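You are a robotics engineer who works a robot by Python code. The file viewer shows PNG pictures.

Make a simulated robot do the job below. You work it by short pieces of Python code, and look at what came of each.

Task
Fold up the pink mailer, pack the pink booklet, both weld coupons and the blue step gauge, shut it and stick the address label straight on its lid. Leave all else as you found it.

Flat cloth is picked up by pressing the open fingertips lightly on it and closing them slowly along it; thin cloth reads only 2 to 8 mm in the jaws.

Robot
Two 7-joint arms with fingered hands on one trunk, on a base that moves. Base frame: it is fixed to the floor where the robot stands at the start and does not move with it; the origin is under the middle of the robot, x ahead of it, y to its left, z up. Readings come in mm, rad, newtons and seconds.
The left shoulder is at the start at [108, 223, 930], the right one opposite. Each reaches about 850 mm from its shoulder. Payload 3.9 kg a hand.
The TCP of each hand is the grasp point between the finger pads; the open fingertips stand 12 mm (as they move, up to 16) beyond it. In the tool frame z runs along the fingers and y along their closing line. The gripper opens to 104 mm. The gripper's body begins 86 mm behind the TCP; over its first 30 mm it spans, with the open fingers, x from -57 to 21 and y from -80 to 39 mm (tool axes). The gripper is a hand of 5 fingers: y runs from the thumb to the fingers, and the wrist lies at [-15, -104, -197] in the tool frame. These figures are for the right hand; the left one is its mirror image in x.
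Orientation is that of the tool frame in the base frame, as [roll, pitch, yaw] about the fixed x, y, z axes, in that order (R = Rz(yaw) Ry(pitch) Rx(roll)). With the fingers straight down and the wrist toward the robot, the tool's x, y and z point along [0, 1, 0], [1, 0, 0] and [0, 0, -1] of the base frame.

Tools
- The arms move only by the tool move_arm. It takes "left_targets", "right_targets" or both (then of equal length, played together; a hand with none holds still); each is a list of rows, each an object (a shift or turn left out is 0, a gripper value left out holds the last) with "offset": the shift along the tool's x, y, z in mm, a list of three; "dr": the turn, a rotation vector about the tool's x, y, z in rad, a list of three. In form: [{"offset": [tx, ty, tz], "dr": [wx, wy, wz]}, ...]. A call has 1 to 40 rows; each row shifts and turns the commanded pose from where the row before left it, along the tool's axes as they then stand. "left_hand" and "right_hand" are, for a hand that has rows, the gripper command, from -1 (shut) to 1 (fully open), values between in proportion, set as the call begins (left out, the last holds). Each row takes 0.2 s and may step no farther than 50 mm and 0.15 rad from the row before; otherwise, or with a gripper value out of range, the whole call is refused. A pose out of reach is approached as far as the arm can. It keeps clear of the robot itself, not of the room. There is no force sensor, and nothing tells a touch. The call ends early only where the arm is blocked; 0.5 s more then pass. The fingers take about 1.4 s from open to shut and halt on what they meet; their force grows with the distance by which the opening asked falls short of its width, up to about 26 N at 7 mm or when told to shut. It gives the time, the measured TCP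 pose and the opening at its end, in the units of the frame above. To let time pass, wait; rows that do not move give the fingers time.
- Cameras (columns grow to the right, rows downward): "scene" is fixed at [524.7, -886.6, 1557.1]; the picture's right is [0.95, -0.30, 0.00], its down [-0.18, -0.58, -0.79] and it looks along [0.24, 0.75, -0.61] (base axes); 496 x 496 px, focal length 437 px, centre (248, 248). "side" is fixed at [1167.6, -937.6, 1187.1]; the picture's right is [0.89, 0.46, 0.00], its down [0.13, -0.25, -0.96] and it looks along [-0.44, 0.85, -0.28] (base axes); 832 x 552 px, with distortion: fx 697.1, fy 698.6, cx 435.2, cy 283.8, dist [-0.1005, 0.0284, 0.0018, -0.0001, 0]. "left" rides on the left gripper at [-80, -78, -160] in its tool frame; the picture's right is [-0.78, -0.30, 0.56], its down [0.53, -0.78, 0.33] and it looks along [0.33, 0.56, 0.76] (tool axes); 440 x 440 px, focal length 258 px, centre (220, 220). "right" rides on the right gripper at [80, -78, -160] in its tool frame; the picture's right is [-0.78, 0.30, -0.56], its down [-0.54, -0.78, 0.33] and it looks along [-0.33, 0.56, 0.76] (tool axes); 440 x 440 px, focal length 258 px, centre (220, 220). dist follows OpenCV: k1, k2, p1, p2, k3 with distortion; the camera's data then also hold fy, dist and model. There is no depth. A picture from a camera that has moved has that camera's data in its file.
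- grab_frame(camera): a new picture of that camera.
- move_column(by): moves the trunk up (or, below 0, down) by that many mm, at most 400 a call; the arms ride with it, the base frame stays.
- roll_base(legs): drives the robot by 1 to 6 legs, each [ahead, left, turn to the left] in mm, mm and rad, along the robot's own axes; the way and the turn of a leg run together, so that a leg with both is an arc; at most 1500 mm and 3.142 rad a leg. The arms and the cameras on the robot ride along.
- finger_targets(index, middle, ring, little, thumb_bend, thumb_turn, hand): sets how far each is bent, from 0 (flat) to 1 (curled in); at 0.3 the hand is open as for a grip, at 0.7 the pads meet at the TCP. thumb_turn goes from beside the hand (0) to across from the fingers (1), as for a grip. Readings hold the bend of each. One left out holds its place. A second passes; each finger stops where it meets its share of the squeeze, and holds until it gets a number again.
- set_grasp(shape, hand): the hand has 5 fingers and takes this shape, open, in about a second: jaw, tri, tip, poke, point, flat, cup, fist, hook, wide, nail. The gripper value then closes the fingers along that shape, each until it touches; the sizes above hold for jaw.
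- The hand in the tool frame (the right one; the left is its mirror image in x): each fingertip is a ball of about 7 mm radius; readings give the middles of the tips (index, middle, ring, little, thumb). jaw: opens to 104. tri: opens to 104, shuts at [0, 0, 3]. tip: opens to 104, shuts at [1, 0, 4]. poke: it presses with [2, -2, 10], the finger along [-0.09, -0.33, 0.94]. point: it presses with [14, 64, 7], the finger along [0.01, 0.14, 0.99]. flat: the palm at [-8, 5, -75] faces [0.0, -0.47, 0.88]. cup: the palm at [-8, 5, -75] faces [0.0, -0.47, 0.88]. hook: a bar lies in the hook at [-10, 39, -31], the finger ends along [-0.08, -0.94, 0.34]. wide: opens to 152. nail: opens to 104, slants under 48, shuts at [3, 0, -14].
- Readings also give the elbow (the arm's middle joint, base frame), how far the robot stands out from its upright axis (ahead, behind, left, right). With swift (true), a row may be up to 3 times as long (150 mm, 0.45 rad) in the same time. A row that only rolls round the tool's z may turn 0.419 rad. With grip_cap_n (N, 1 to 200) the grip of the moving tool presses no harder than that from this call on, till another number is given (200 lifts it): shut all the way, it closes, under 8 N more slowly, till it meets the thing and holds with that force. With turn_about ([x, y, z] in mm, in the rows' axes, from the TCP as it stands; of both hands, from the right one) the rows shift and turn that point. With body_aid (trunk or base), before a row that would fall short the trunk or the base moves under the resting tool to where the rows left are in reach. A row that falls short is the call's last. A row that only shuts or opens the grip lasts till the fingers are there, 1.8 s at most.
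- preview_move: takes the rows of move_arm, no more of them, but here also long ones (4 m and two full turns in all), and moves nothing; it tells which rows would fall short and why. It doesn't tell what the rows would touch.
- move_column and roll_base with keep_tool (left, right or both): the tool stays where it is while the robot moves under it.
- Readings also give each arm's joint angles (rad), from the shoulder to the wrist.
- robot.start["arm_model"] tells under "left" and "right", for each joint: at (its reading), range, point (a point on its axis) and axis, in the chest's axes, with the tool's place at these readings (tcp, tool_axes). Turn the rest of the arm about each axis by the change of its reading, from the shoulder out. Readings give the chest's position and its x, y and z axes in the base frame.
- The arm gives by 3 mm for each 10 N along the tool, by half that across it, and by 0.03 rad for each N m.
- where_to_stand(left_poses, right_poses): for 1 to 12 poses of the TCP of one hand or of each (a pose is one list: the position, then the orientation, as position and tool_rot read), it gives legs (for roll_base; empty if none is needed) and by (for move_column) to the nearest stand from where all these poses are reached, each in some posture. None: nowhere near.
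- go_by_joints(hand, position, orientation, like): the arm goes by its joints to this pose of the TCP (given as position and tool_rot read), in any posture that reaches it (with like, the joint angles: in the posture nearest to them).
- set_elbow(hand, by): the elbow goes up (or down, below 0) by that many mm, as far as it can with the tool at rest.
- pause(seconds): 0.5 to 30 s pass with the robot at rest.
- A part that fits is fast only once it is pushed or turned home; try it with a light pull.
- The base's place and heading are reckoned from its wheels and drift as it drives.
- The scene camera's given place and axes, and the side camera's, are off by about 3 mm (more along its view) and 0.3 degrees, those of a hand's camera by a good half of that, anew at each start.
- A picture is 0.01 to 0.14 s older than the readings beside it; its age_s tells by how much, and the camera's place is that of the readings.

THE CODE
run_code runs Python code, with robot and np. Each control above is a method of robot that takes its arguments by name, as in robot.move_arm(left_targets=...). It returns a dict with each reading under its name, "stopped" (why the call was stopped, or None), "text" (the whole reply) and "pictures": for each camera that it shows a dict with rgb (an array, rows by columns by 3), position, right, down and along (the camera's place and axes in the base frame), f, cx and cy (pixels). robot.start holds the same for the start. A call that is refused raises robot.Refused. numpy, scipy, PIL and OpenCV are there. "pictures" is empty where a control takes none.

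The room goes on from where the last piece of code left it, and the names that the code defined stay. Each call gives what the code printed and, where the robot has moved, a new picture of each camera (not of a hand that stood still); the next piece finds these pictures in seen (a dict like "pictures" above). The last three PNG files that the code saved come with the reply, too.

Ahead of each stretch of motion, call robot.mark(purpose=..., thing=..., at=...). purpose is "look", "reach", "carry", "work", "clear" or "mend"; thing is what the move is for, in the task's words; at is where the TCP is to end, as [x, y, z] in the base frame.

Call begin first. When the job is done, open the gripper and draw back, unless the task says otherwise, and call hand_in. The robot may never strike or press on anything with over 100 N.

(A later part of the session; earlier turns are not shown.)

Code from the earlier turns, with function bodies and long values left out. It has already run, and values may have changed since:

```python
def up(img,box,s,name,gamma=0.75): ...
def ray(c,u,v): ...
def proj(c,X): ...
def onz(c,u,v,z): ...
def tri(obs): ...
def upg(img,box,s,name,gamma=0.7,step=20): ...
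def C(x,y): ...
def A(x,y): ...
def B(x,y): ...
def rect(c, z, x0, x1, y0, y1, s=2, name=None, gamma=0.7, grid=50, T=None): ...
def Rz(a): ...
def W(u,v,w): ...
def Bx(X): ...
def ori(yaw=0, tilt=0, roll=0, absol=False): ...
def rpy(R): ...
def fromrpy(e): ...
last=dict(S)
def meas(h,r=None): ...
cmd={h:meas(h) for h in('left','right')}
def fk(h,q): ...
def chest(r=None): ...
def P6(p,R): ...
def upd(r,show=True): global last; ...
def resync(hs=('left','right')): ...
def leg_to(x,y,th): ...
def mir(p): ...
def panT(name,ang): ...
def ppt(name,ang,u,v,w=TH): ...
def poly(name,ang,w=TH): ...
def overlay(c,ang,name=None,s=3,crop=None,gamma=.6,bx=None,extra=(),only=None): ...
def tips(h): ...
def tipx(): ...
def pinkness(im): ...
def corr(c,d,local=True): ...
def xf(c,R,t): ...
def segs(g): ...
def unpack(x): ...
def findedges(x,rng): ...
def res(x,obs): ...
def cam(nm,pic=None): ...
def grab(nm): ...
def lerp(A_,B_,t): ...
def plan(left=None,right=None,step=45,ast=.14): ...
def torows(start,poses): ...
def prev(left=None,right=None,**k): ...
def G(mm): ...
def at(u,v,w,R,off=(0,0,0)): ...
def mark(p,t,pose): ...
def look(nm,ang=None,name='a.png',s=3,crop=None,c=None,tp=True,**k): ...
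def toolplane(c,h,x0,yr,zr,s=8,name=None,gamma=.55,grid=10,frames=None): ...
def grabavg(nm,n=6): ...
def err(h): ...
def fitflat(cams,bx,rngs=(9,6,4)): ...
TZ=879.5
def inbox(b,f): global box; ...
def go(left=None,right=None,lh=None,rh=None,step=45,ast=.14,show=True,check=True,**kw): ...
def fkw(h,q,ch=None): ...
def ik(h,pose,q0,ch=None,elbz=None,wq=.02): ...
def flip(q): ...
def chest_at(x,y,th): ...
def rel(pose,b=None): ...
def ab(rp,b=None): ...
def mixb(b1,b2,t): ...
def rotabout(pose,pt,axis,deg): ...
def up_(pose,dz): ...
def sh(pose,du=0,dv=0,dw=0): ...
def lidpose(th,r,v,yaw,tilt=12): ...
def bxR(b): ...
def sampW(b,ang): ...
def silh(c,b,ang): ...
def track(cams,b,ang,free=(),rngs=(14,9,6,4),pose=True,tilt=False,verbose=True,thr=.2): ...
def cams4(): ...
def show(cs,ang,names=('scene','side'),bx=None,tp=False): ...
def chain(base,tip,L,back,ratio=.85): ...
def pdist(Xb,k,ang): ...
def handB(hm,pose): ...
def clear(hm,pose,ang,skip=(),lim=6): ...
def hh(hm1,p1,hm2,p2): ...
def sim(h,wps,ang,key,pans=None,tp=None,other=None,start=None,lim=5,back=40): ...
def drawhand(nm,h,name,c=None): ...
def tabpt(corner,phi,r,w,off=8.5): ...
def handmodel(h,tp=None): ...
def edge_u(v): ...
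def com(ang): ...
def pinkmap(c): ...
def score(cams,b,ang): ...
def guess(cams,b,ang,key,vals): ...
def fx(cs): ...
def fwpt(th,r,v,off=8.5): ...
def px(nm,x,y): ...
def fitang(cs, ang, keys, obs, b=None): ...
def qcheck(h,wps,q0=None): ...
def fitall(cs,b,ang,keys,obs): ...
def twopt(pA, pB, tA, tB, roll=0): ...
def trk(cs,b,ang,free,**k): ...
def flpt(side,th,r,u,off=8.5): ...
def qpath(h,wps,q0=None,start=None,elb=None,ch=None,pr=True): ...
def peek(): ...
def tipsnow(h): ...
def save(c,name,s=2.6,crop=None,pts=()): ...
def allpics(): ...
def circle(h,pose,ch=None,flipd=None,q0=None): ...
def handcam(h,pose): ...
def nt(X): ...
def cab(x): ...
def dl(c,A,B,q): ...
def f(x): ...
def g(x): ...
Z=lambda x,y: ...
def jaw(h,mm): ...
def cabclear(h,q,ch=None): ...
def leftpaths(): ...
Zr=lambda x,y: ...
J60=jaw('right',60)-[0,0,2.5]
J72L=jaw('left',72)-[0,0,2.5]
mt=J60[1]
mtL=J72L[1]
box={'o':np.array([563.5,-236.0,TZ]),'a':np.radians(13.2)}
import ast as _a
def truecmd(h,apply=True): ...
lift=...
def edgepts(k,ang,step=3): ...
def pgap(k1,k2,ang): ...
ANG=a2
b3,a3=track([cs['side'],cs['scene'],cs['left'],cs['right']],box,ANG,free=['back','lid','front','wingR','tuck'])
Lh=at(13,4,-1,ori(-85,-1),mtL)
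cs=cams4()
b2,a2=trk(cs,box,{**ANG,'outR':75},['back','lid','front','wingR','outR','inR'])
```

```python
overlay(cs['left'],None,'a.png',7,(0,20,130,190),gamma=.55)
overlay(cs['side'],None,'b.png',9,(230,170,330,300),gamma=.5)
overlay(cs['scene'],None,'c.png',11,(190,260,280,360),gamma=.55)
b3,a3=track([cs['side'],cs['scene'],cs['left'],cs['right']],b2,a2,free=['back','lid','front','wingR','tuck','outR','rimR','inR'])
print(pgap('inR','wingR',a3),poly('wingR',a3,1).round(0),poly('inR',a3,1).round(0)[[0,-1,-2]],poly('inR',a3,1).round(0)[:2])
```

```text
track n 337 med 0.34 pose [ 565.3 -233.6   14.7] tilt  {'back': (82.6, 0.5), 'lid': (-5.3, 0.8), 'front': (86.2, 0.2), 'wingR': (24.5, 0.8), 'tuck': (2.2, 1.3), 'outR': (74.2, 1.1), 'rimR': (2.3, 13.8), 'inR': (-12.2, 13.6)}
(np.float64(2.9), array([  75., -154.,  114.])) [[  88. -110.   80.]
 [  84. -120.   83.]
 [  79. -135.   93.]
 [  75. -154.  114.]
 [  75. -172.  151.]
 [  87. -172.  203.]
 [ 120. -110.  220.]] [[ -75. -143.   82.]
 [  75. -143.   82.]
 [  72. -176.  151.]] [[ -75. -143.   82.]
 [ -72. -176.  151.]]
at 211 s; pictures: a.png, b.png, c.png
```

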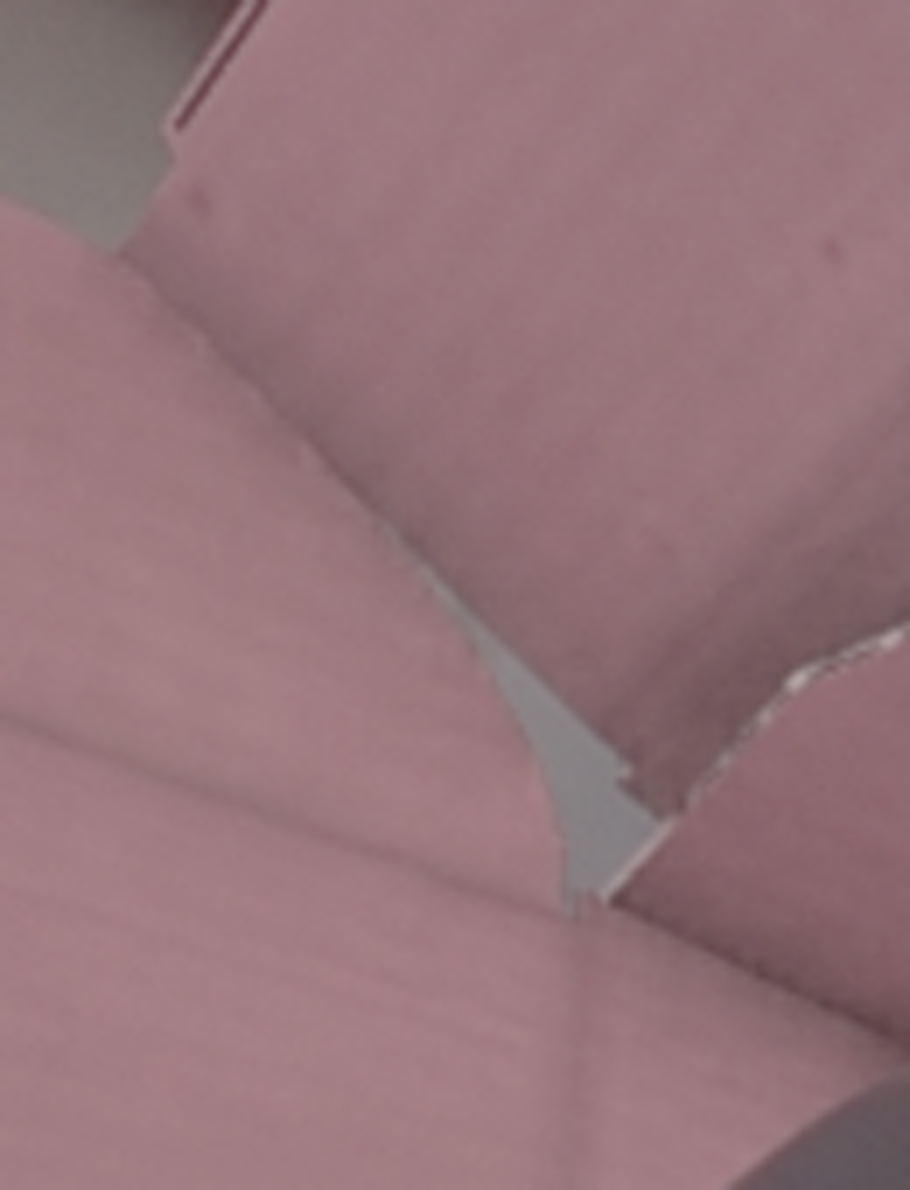

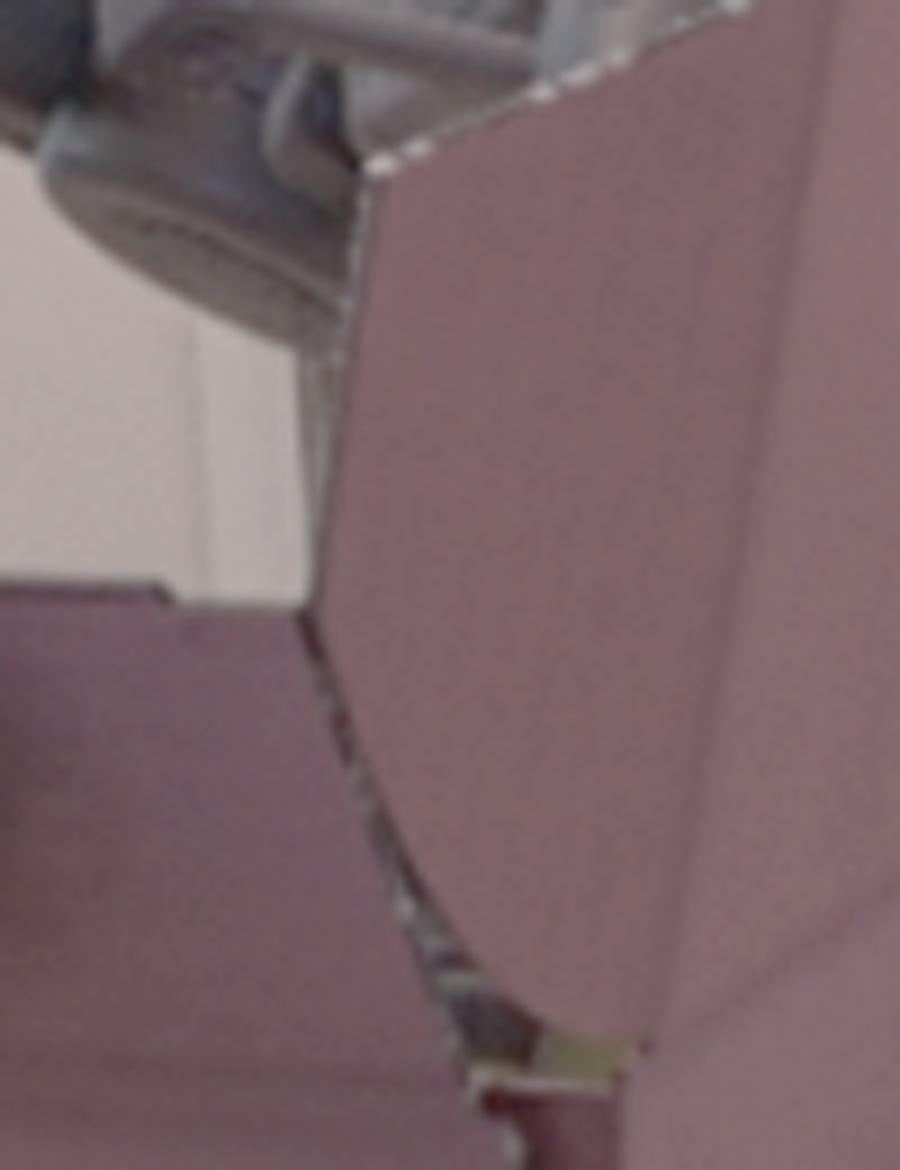

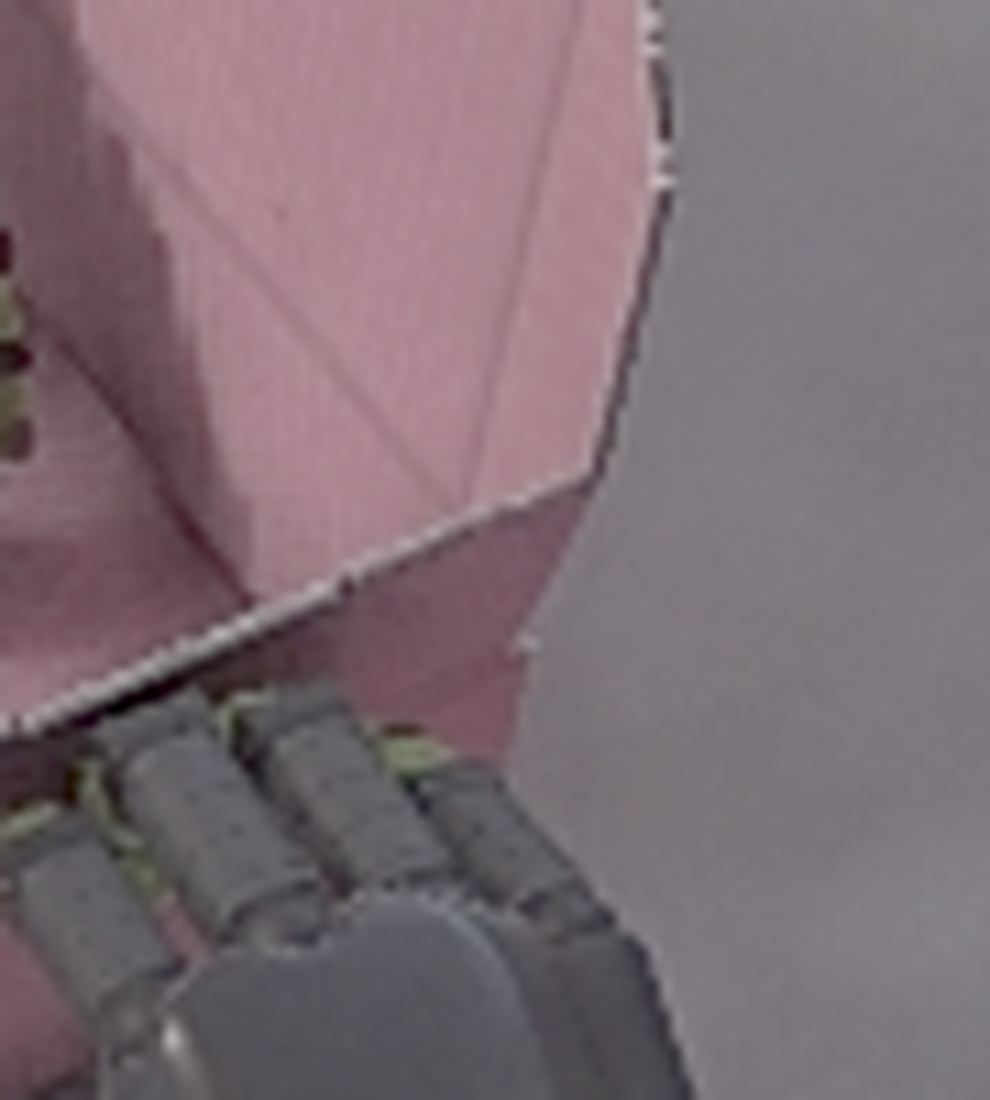

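```python
box={'o':np.array([565.8,-233.3,TZ]),'a':np.radians(14.7)}; ANG=a3
tl=Bx(tips('left')); print(tl.round(1)); print(Bx(J72L@cmd['left'][1].T+cmd['left'][0]).round(1))
hmL=handmodel('left',J72L)
for ro,ti in[(-8,-1.5),(-14,-2.5),(-17,-3.5),(-19,-4.2),(-21,-5)]:
    P_=at(13.5,-1,0,ori(-86.5,ti,ro),mtL); T_=Bx(J72L@P_[1].T+P_[0])
    print(ro,T_.round(0).tolist(),clear(hmL,P_,ANG,lim=12))
    qpath('left',[P_])
overlay(cs['scene'],None,'a.png',7,(80,160,230,330),gamma=.55,extra=[(hm_@meas('left')[1].T+meas('left')[0],r_) for hm_,r_,n_ in zip(*hmL) if n_ in('wrist','flange')])
overlay(cs['side'],None,'b.png',7,(200,90,400,250),gamma=.55,extra=[(hm_@meas('left')[1].T+meas('left')[0],r_) for hm_,r_,n_ in zip(*hmL) if n_ in('wrist','flange')])
```

```text
[[-3.5  0.3 10.7]
 [13.7 -0.9 12.6]
 [30.9  0.7 14.7]
 [44.6  0.4 28.5]
 [-2.8 87.5 12.7]]
[[-6.8  0.6 -0.3]
 [10.2  1.6 -1. ]
 [26.9  1.6  3. ]
 [41.8  3.7 19.9]
 [-6.1 87.8  2.2]]
-8 [[-3.0, -2.0, 3.0], [14.0, -1.0, 0.0], [31.0, -1.0, 2.0], [48.0, 1.0, 16.0], [-2.0, 85.0, 5.0]] {'base': (-7.6, 'ring3'), 'table': (-7.2, 'middle3')}
0 [ 1.02  0.38 -0.94  1.43  1.45 -1.41 -0.63] elb [ 305.   55. 1019.] j6 0.60 e0
-14 [[-3.0, -2.0, 5.0], [14.0, -1.0, 0.0], [31.0, -1.0, -0.0], [49.0, 1.0, 13.0], [-1.0, 85.0, 8.0]] {'base': (-7.2, 'middle3'), 'back': (6.2, 'palm'), 'lid': (6.5, 'palm'), 'wingL': (3.2, 'wrist'), 'table': (-7.2, 'middle3')}
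0 [ 1.05  0.34 -0.94  1.31  1.51 -1.48 -0.65] elb [ 317.   43. 1025.] j6 0.52 e0
-17 [[-3.0, -2.0, 6.0], [14.0, -1.0, 0.0], [31.0, -1.0, -1.0], [50.0, 0.0, 11.0], [-0.0, 85.0, 10.0]] {'base': (-7.2, 'middle3'), 'back': (1.8, 'palm'), 'lid': (-1.7, 'wrist'), 'wingL': (-8.0, 'wrist'), 'table': (-7.2, 'middle3')}
0 [ 1.07  0.31 -0.94  1.24  1.54 -1.53 -0.65] elb [ 325.   35. 1029.] j6 0.48 e0
-19 [[-2.0, -2.0, 6.0], [14.0, -1.0, 0.0], [31.0, -1.0, -2.0], [50.0, 0.0, 9.0], [0.0, 85.0, 11.0]] {'base': (-7.2, 'middle3'), 'back': (-1.1, 'palm'), 'lid': (-8.9, 'wrist'), 'tuck': (7.4, 'wrist'), 'wingL': (-15.6, 'wrist'), 'table': (-7.2, 'middle3')}
0 [ 1.09  0.29 -0.94  1.19  1.55 -1.56 -0.66] elb [ 329.   30. 1032.] j6 0.45 e0
-21 [[-2.0, -2.0, 7.0], [14.0, -1.0, 0.0], [31.0, -1.0, -2.0], [51.0, -0.0, 8.0], [1.0, 85.0, 13.0]] {'base': (-7.2, 'middle3'), 'back': (-4.3, 'palm'), 'lid': (-16.4, 'wrist'), 'tuck': (1.1, 'wrist'), 'wingL': (-23.3, 'wrist'), 'table': (-7.2, 'middle3')}
0 [ 1.1   0.26 -0.94  1.14  1.56 -1.59 -0.67] elb [ 335.   23. 1036.] j6 0.42 e0
at 211 s; pictures: a.png, b.png
```

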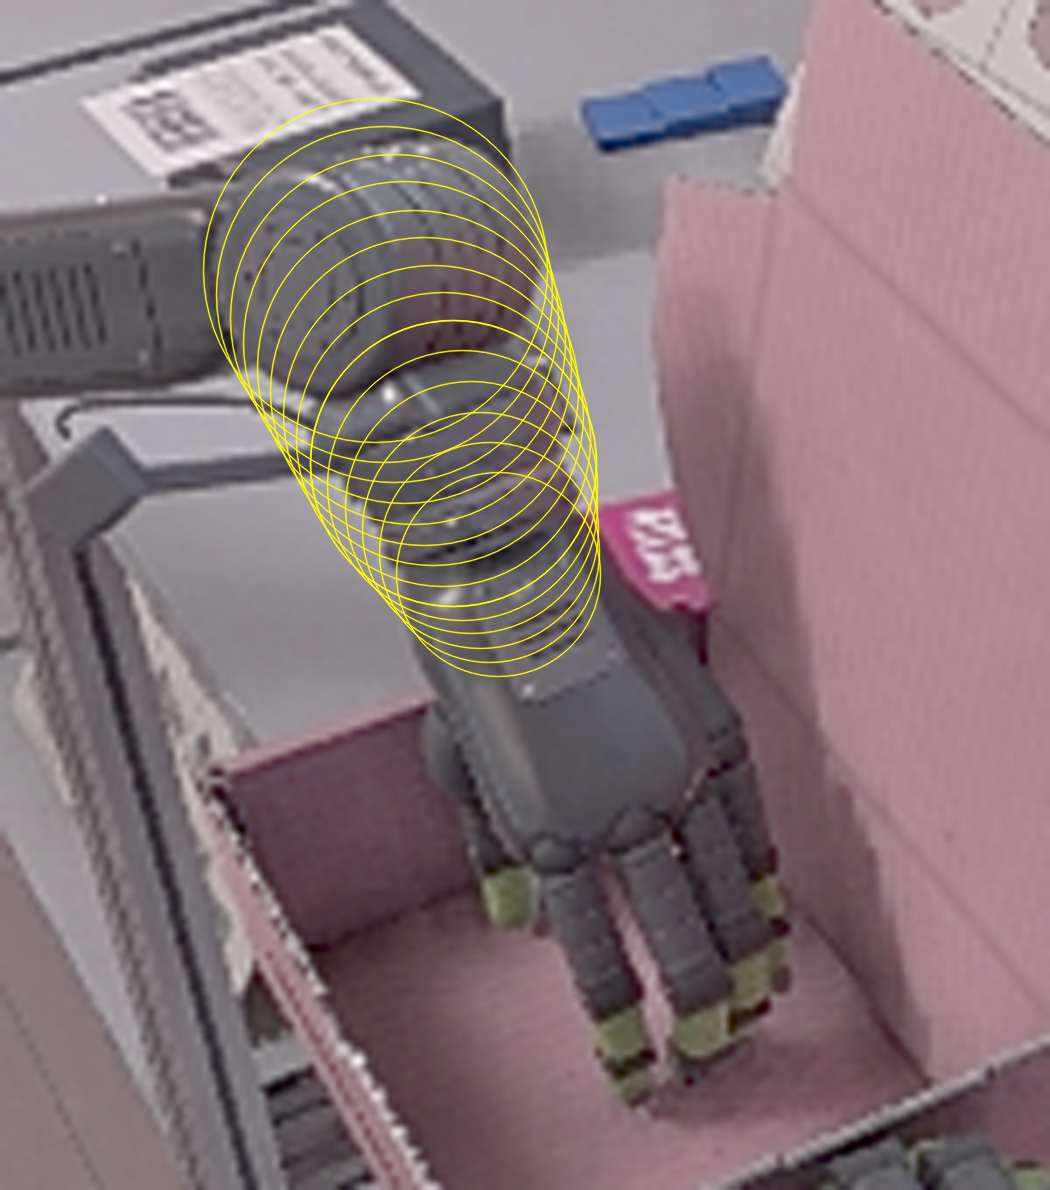

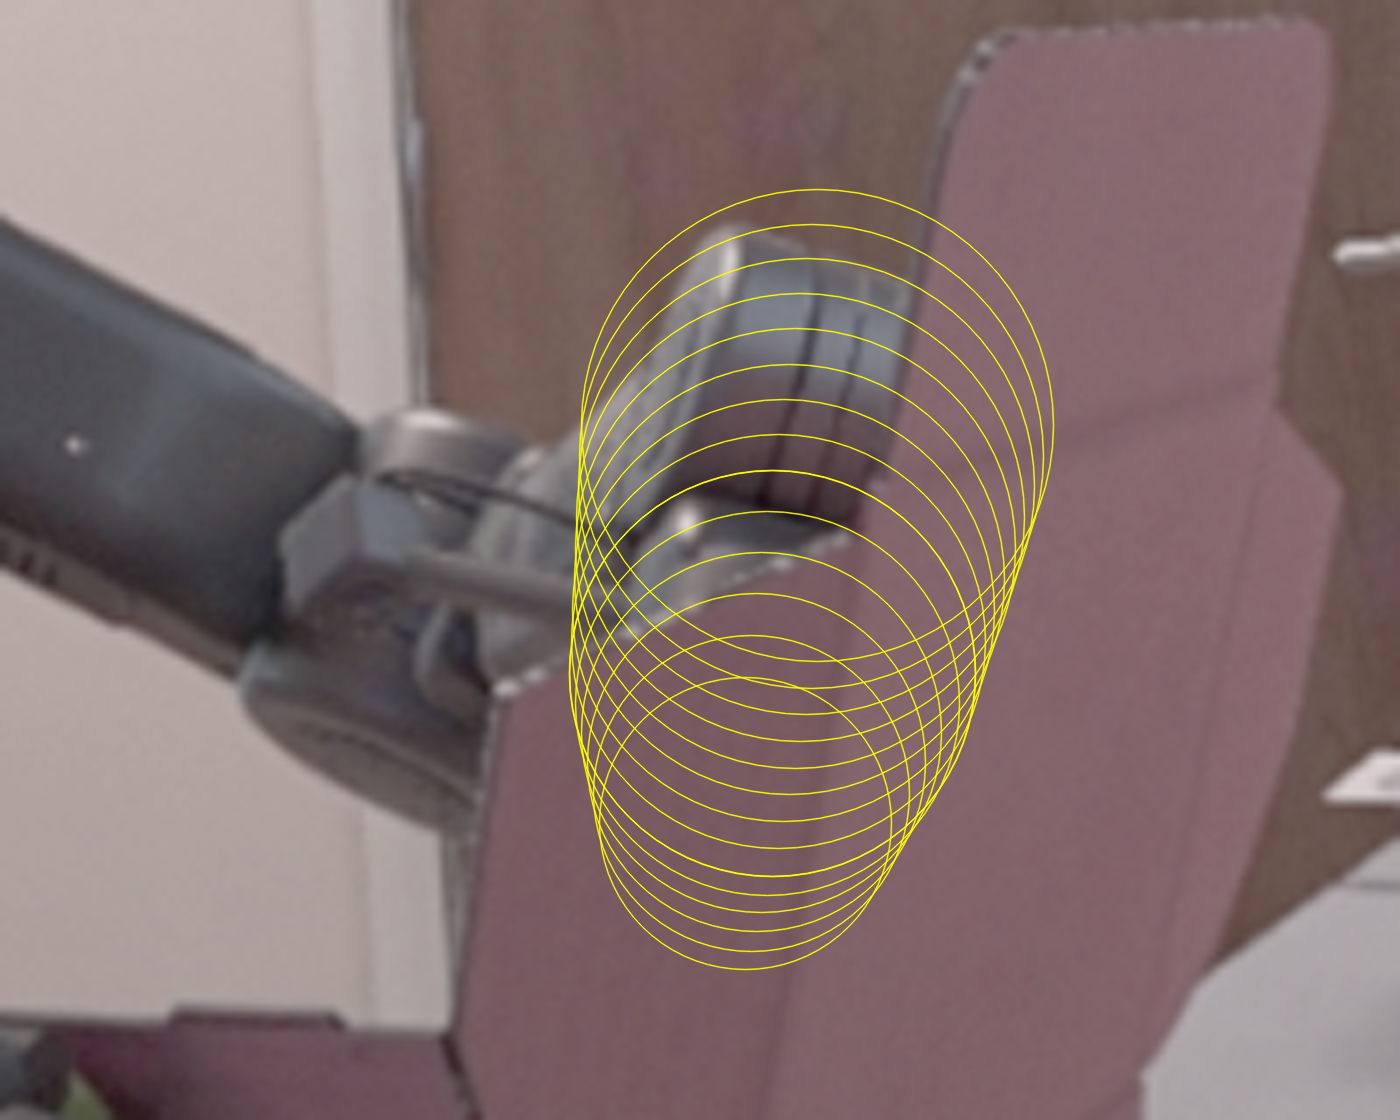

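```python
La=at(12,0,0,ori(-86.5,0,-9),mtL); Lb=at(13.5,0,1,ori(-86.5,1,-18.5),mtL)
print(Bx(J72L@Lb[1].T+Lb[0]).round(1))
mark('mend','pink mailer',Lb)
go(left=[La,Lb],ast=.07)
print(Bx(tips('left')).round(1),Bx(tips('right')).round(1))
cs=cams4(); b2,a2=track(list(cs.values()),box,ANG,free=['back','lid','front','wingR','wingL','tuck','outR','inR'])
show(cs,a2,('scene','side','left'),bx=b2,tp=True)
```

```text
[[-2.4 -1.   7.1]
 [13.5  0.   1. ]
 [30.6  0.1 -0.5]
 [50.   3.1 10.7]
 [-2.2 86.2  4.7]]
t 212.9 stopped: None
left box [ 4.9 40.7 17.7] err(box) [ 3.1 -1.8  9.3] rot 2.0 w 68.0 q [ 1.04  0.34 -0.89  1.28  1.58 -1.48 -0.67] elb [ 314.   49. 1022.]
right box [ -23.4 -188.8   78.7] err(box) [-0.7 -2.8 -1.9] rot 0.4 w 59.6 q [ 0.48  0.58 -0.09  1.38  2.15 -1.56 -1.34] elb [ 358. -684.  942.]
[[ 1.1 -1.3 17. ]
 [17.1 -0.8 13.6]
 [32.5 -1.2 11.6]
 [52.  -1.2 19.7]
 [ 1.1 83.8 13.5]] [[ -27.7 -162.7  105.8]
 [ -10.7 -164.1  106.6]
 [   5.6 -167.3  109.6]
 [  20.5 -176.9  118.4]
 [ -24.6 -209.7   46.8]]
track n 291 med 0.42 pose [ 564.5 -229.8   14.3] tilt  {'back': (83.7, 0.9), 'lid': (-6.4, 1.4), 'front': (85.7, 0.3), 'wingR': (25.1, 0.9), 'wingL': (-1.3, 3.2), 'tuck': (-0.0, 1.4), 'outR': (76.0, 0.8), 'inR': (-14.6, 1.6)}
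at 213 s; pictures: scene, left, side, a.png, b.png, c.png
```

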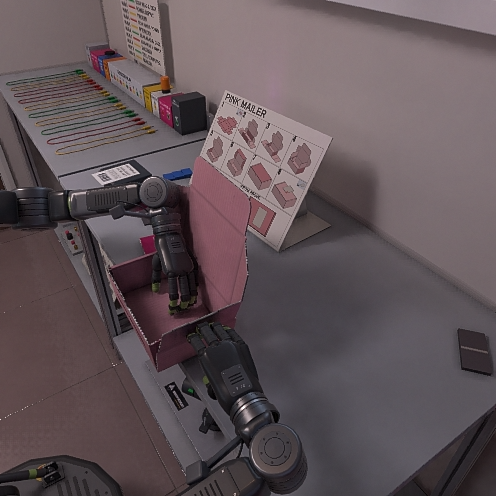

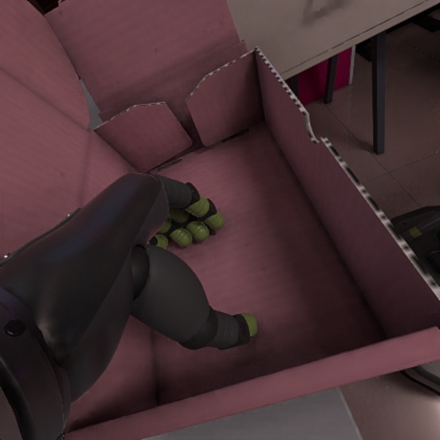

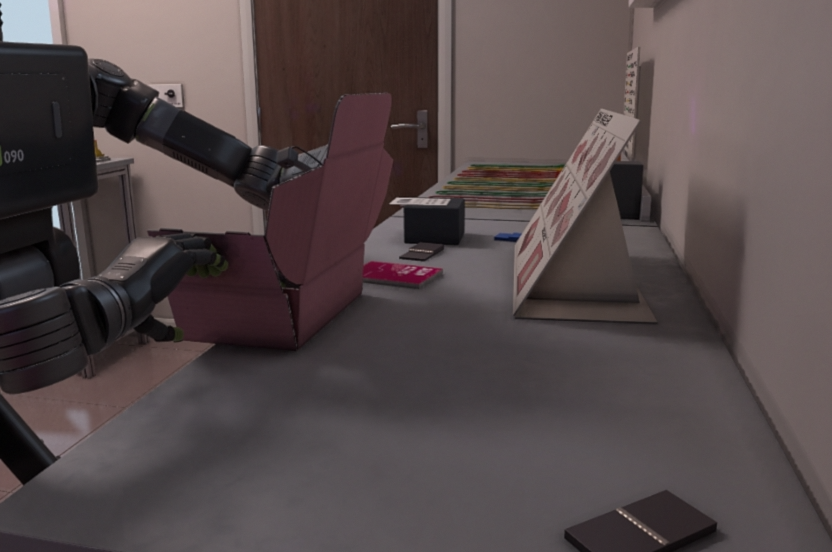

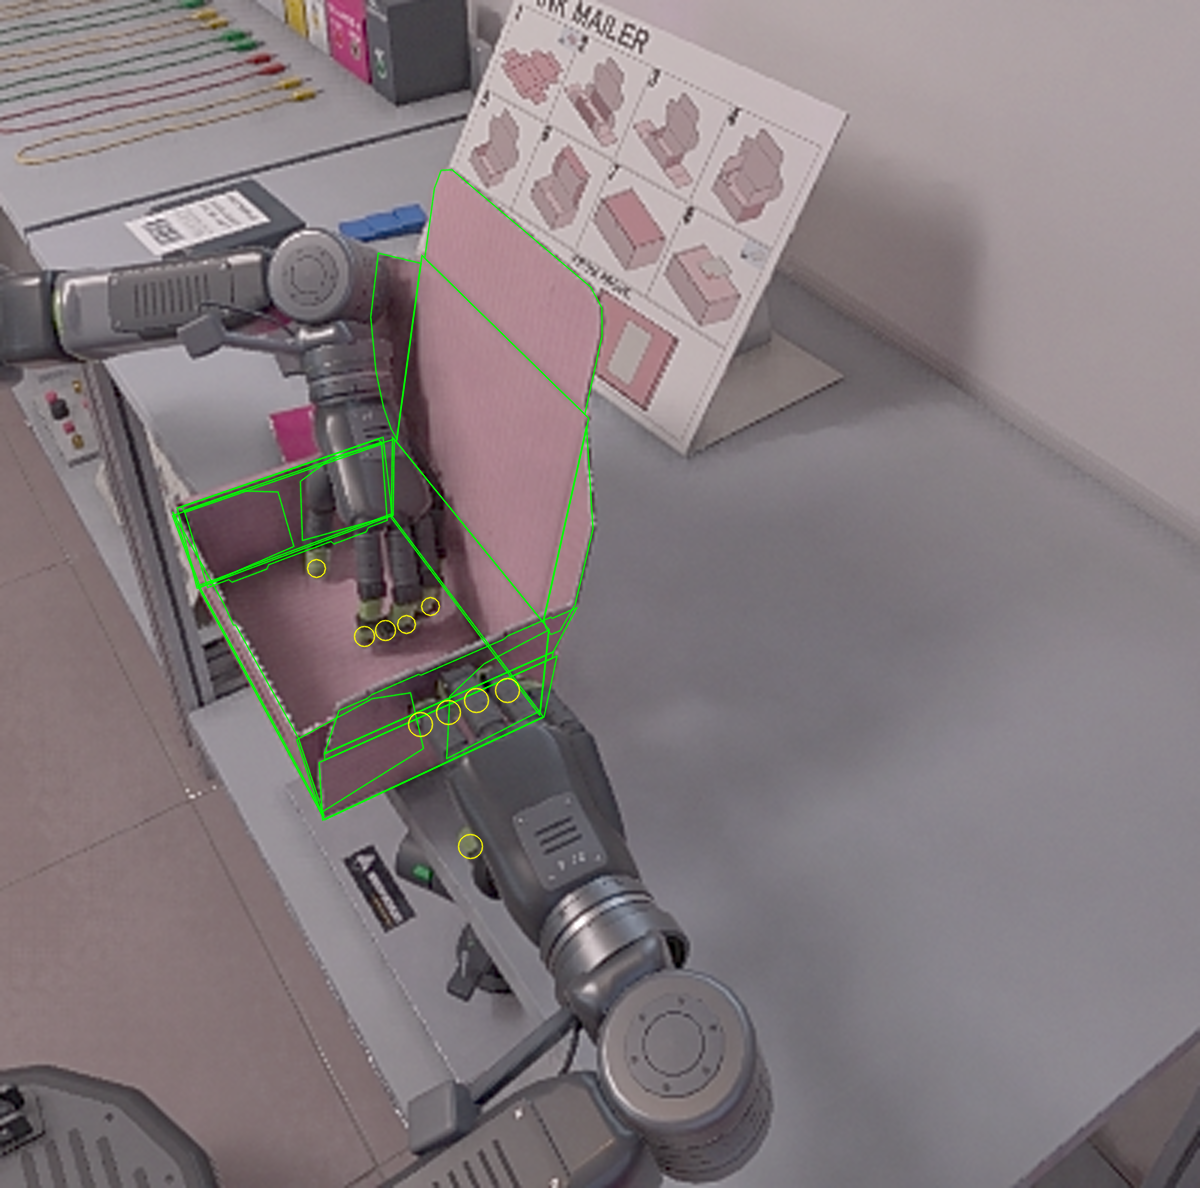

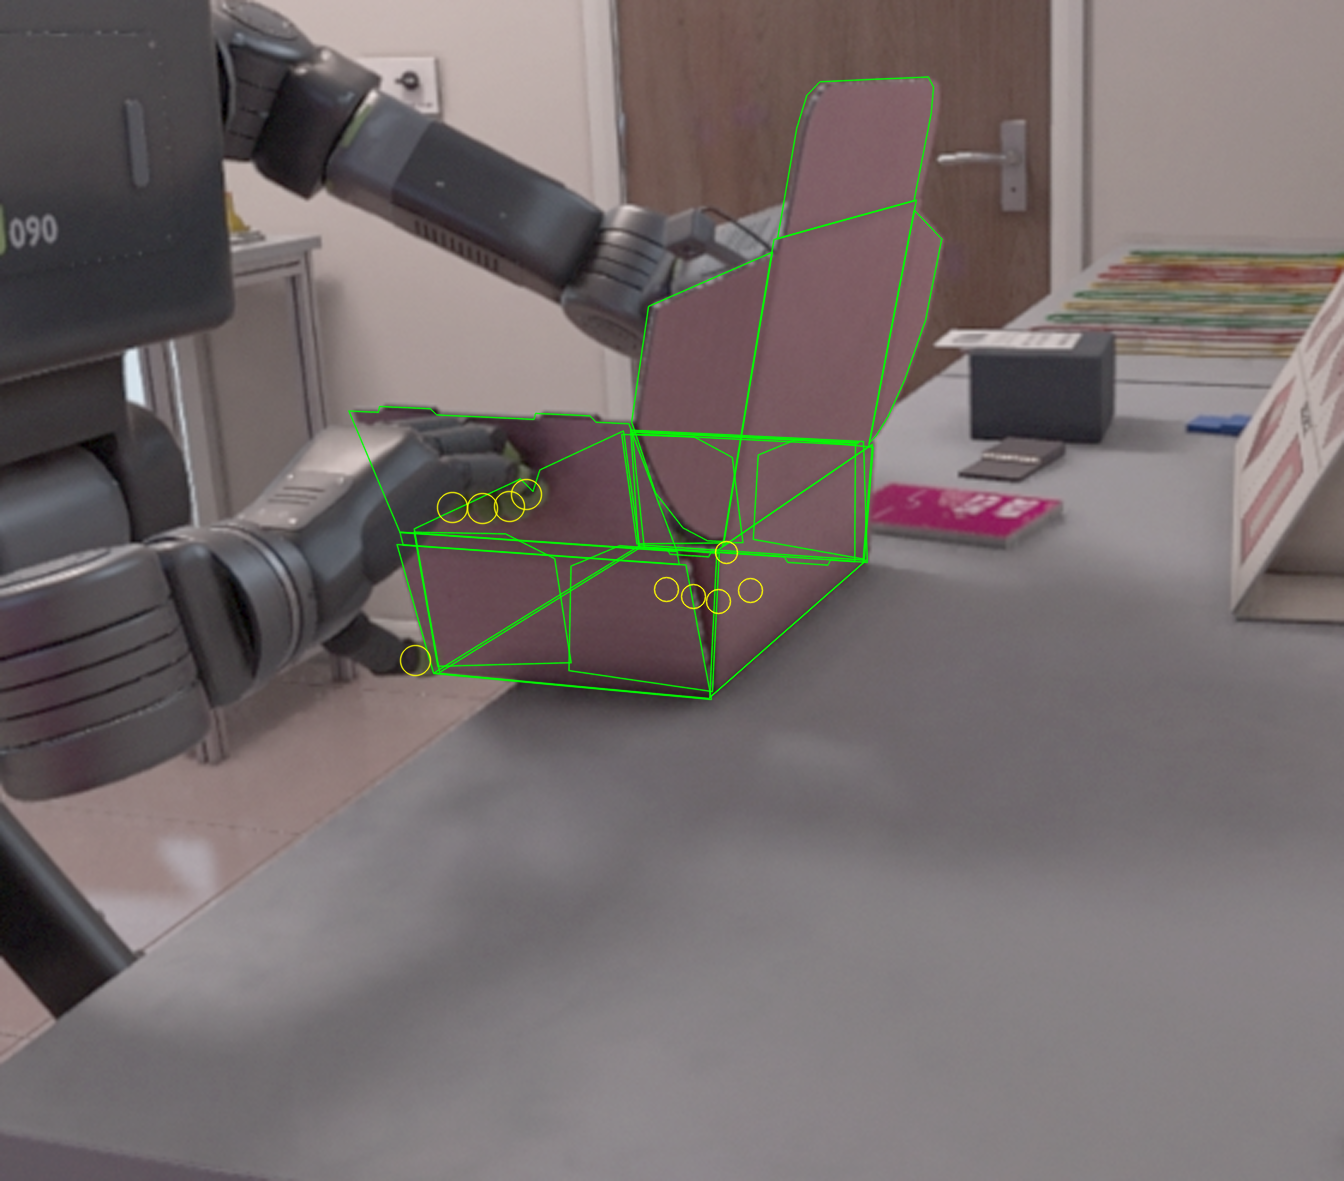

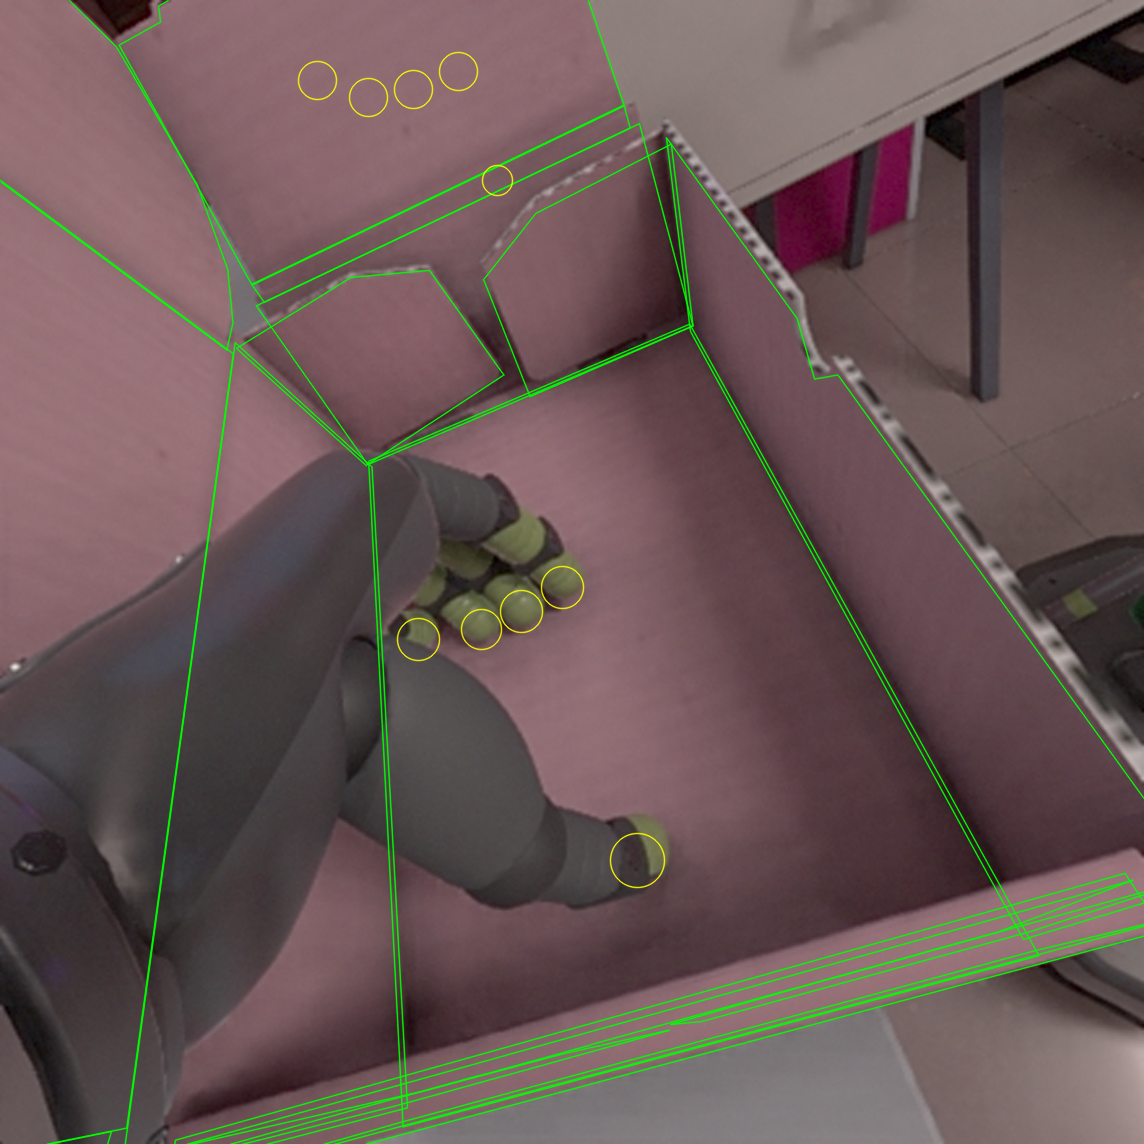

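```python
Lc=at(14.5,0,1.5,ori(-86.5,1.5,-21.5),mtL)
Rb=sh(cmd['right'],0,-12,-4)
go(left=[Lc],right=[None,Rb],ast=.04,step=8)
print(Bx(tips('left')).round(1),Bx(tips('right')).round(1))
cs=cams4(); b2,a2=track(list(cs.values()),b2,{**a2,'outR':70,'inR':-6},free=['back','lid','front','wingR','wingL','tuck','outR','inR'])
show(cs,a2,('scene','side','left'),bx=b2,tp=True)
for th in range(60,95,5): print(th,pgap('inR','wingR',{**a2,'outR':th,'inR':0}))
```

```text
t 215.0 stopped: None
left box [ 4.8 40.7 19.6] err(box) [ 1.8 -1.8 10.6] rot 3.0 w 68.8 q [ 1.04  0.33 -0.89  1.24  1.6  -1.5  -0.68] elb [ 318.   43. 1023.]
right box [ -23.  -198.5   77.8] err(box) [-0.4 -0.5  1.2] rot 0.7 w 59.4 q [ 0.48  0.59 -0.08  1.35  2.15 -1.59 -1.36] elb [ 354. -686.  941.]
[[ 0.9 -1.3 19.3]
 [17.1 -2.2 14.6]
 [32.1 -0.7 13. ]
 [51.8 -1.3 20.5]
 [ 0.8 83.7 14.8]] [[ -27.5 -172.5  104.8]
 [ -10.4 -173.8  105.8]
 [   5.8 -177.   108.9]
 [  20.6 -186.6  117.8]
 [ -24.1 -219.3   45.9]]
track n 281 med 0.36 pose [ 565.1 -228.7   14.2] tilt  {'back': (82.1, 0.7), 'lid': (-3.3, 1.0), 'front': (85.1, 0.3), 'wingR': (11.5, 0.9), 'wingL': (2.2, 1.6), 'tuck': (0.2, 1.3), 'outR': (64.4, 0.8), 'inR': (3.4, 2.0)}
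60 (np.float64(23.1), array([  85., -157.,  112.]))
65 (np.float64(14.8), array([  85., -157.,  112.]))
70 (np.float64(9.7), array([  85., -157.,  112.]))
75 (np.float64(8.9), array([  85., -145.,   99.]))
80 (np.float64(8.6), array([  75., -136.,   91.]))
85 (np.float64(9.2), array([  75., -128.,   85.]))
90 (np.float64(10.1), array([  75., -120.,   85.]))
at 215 s; pictures: scene, right, side, a.png, b.png, c.png
```

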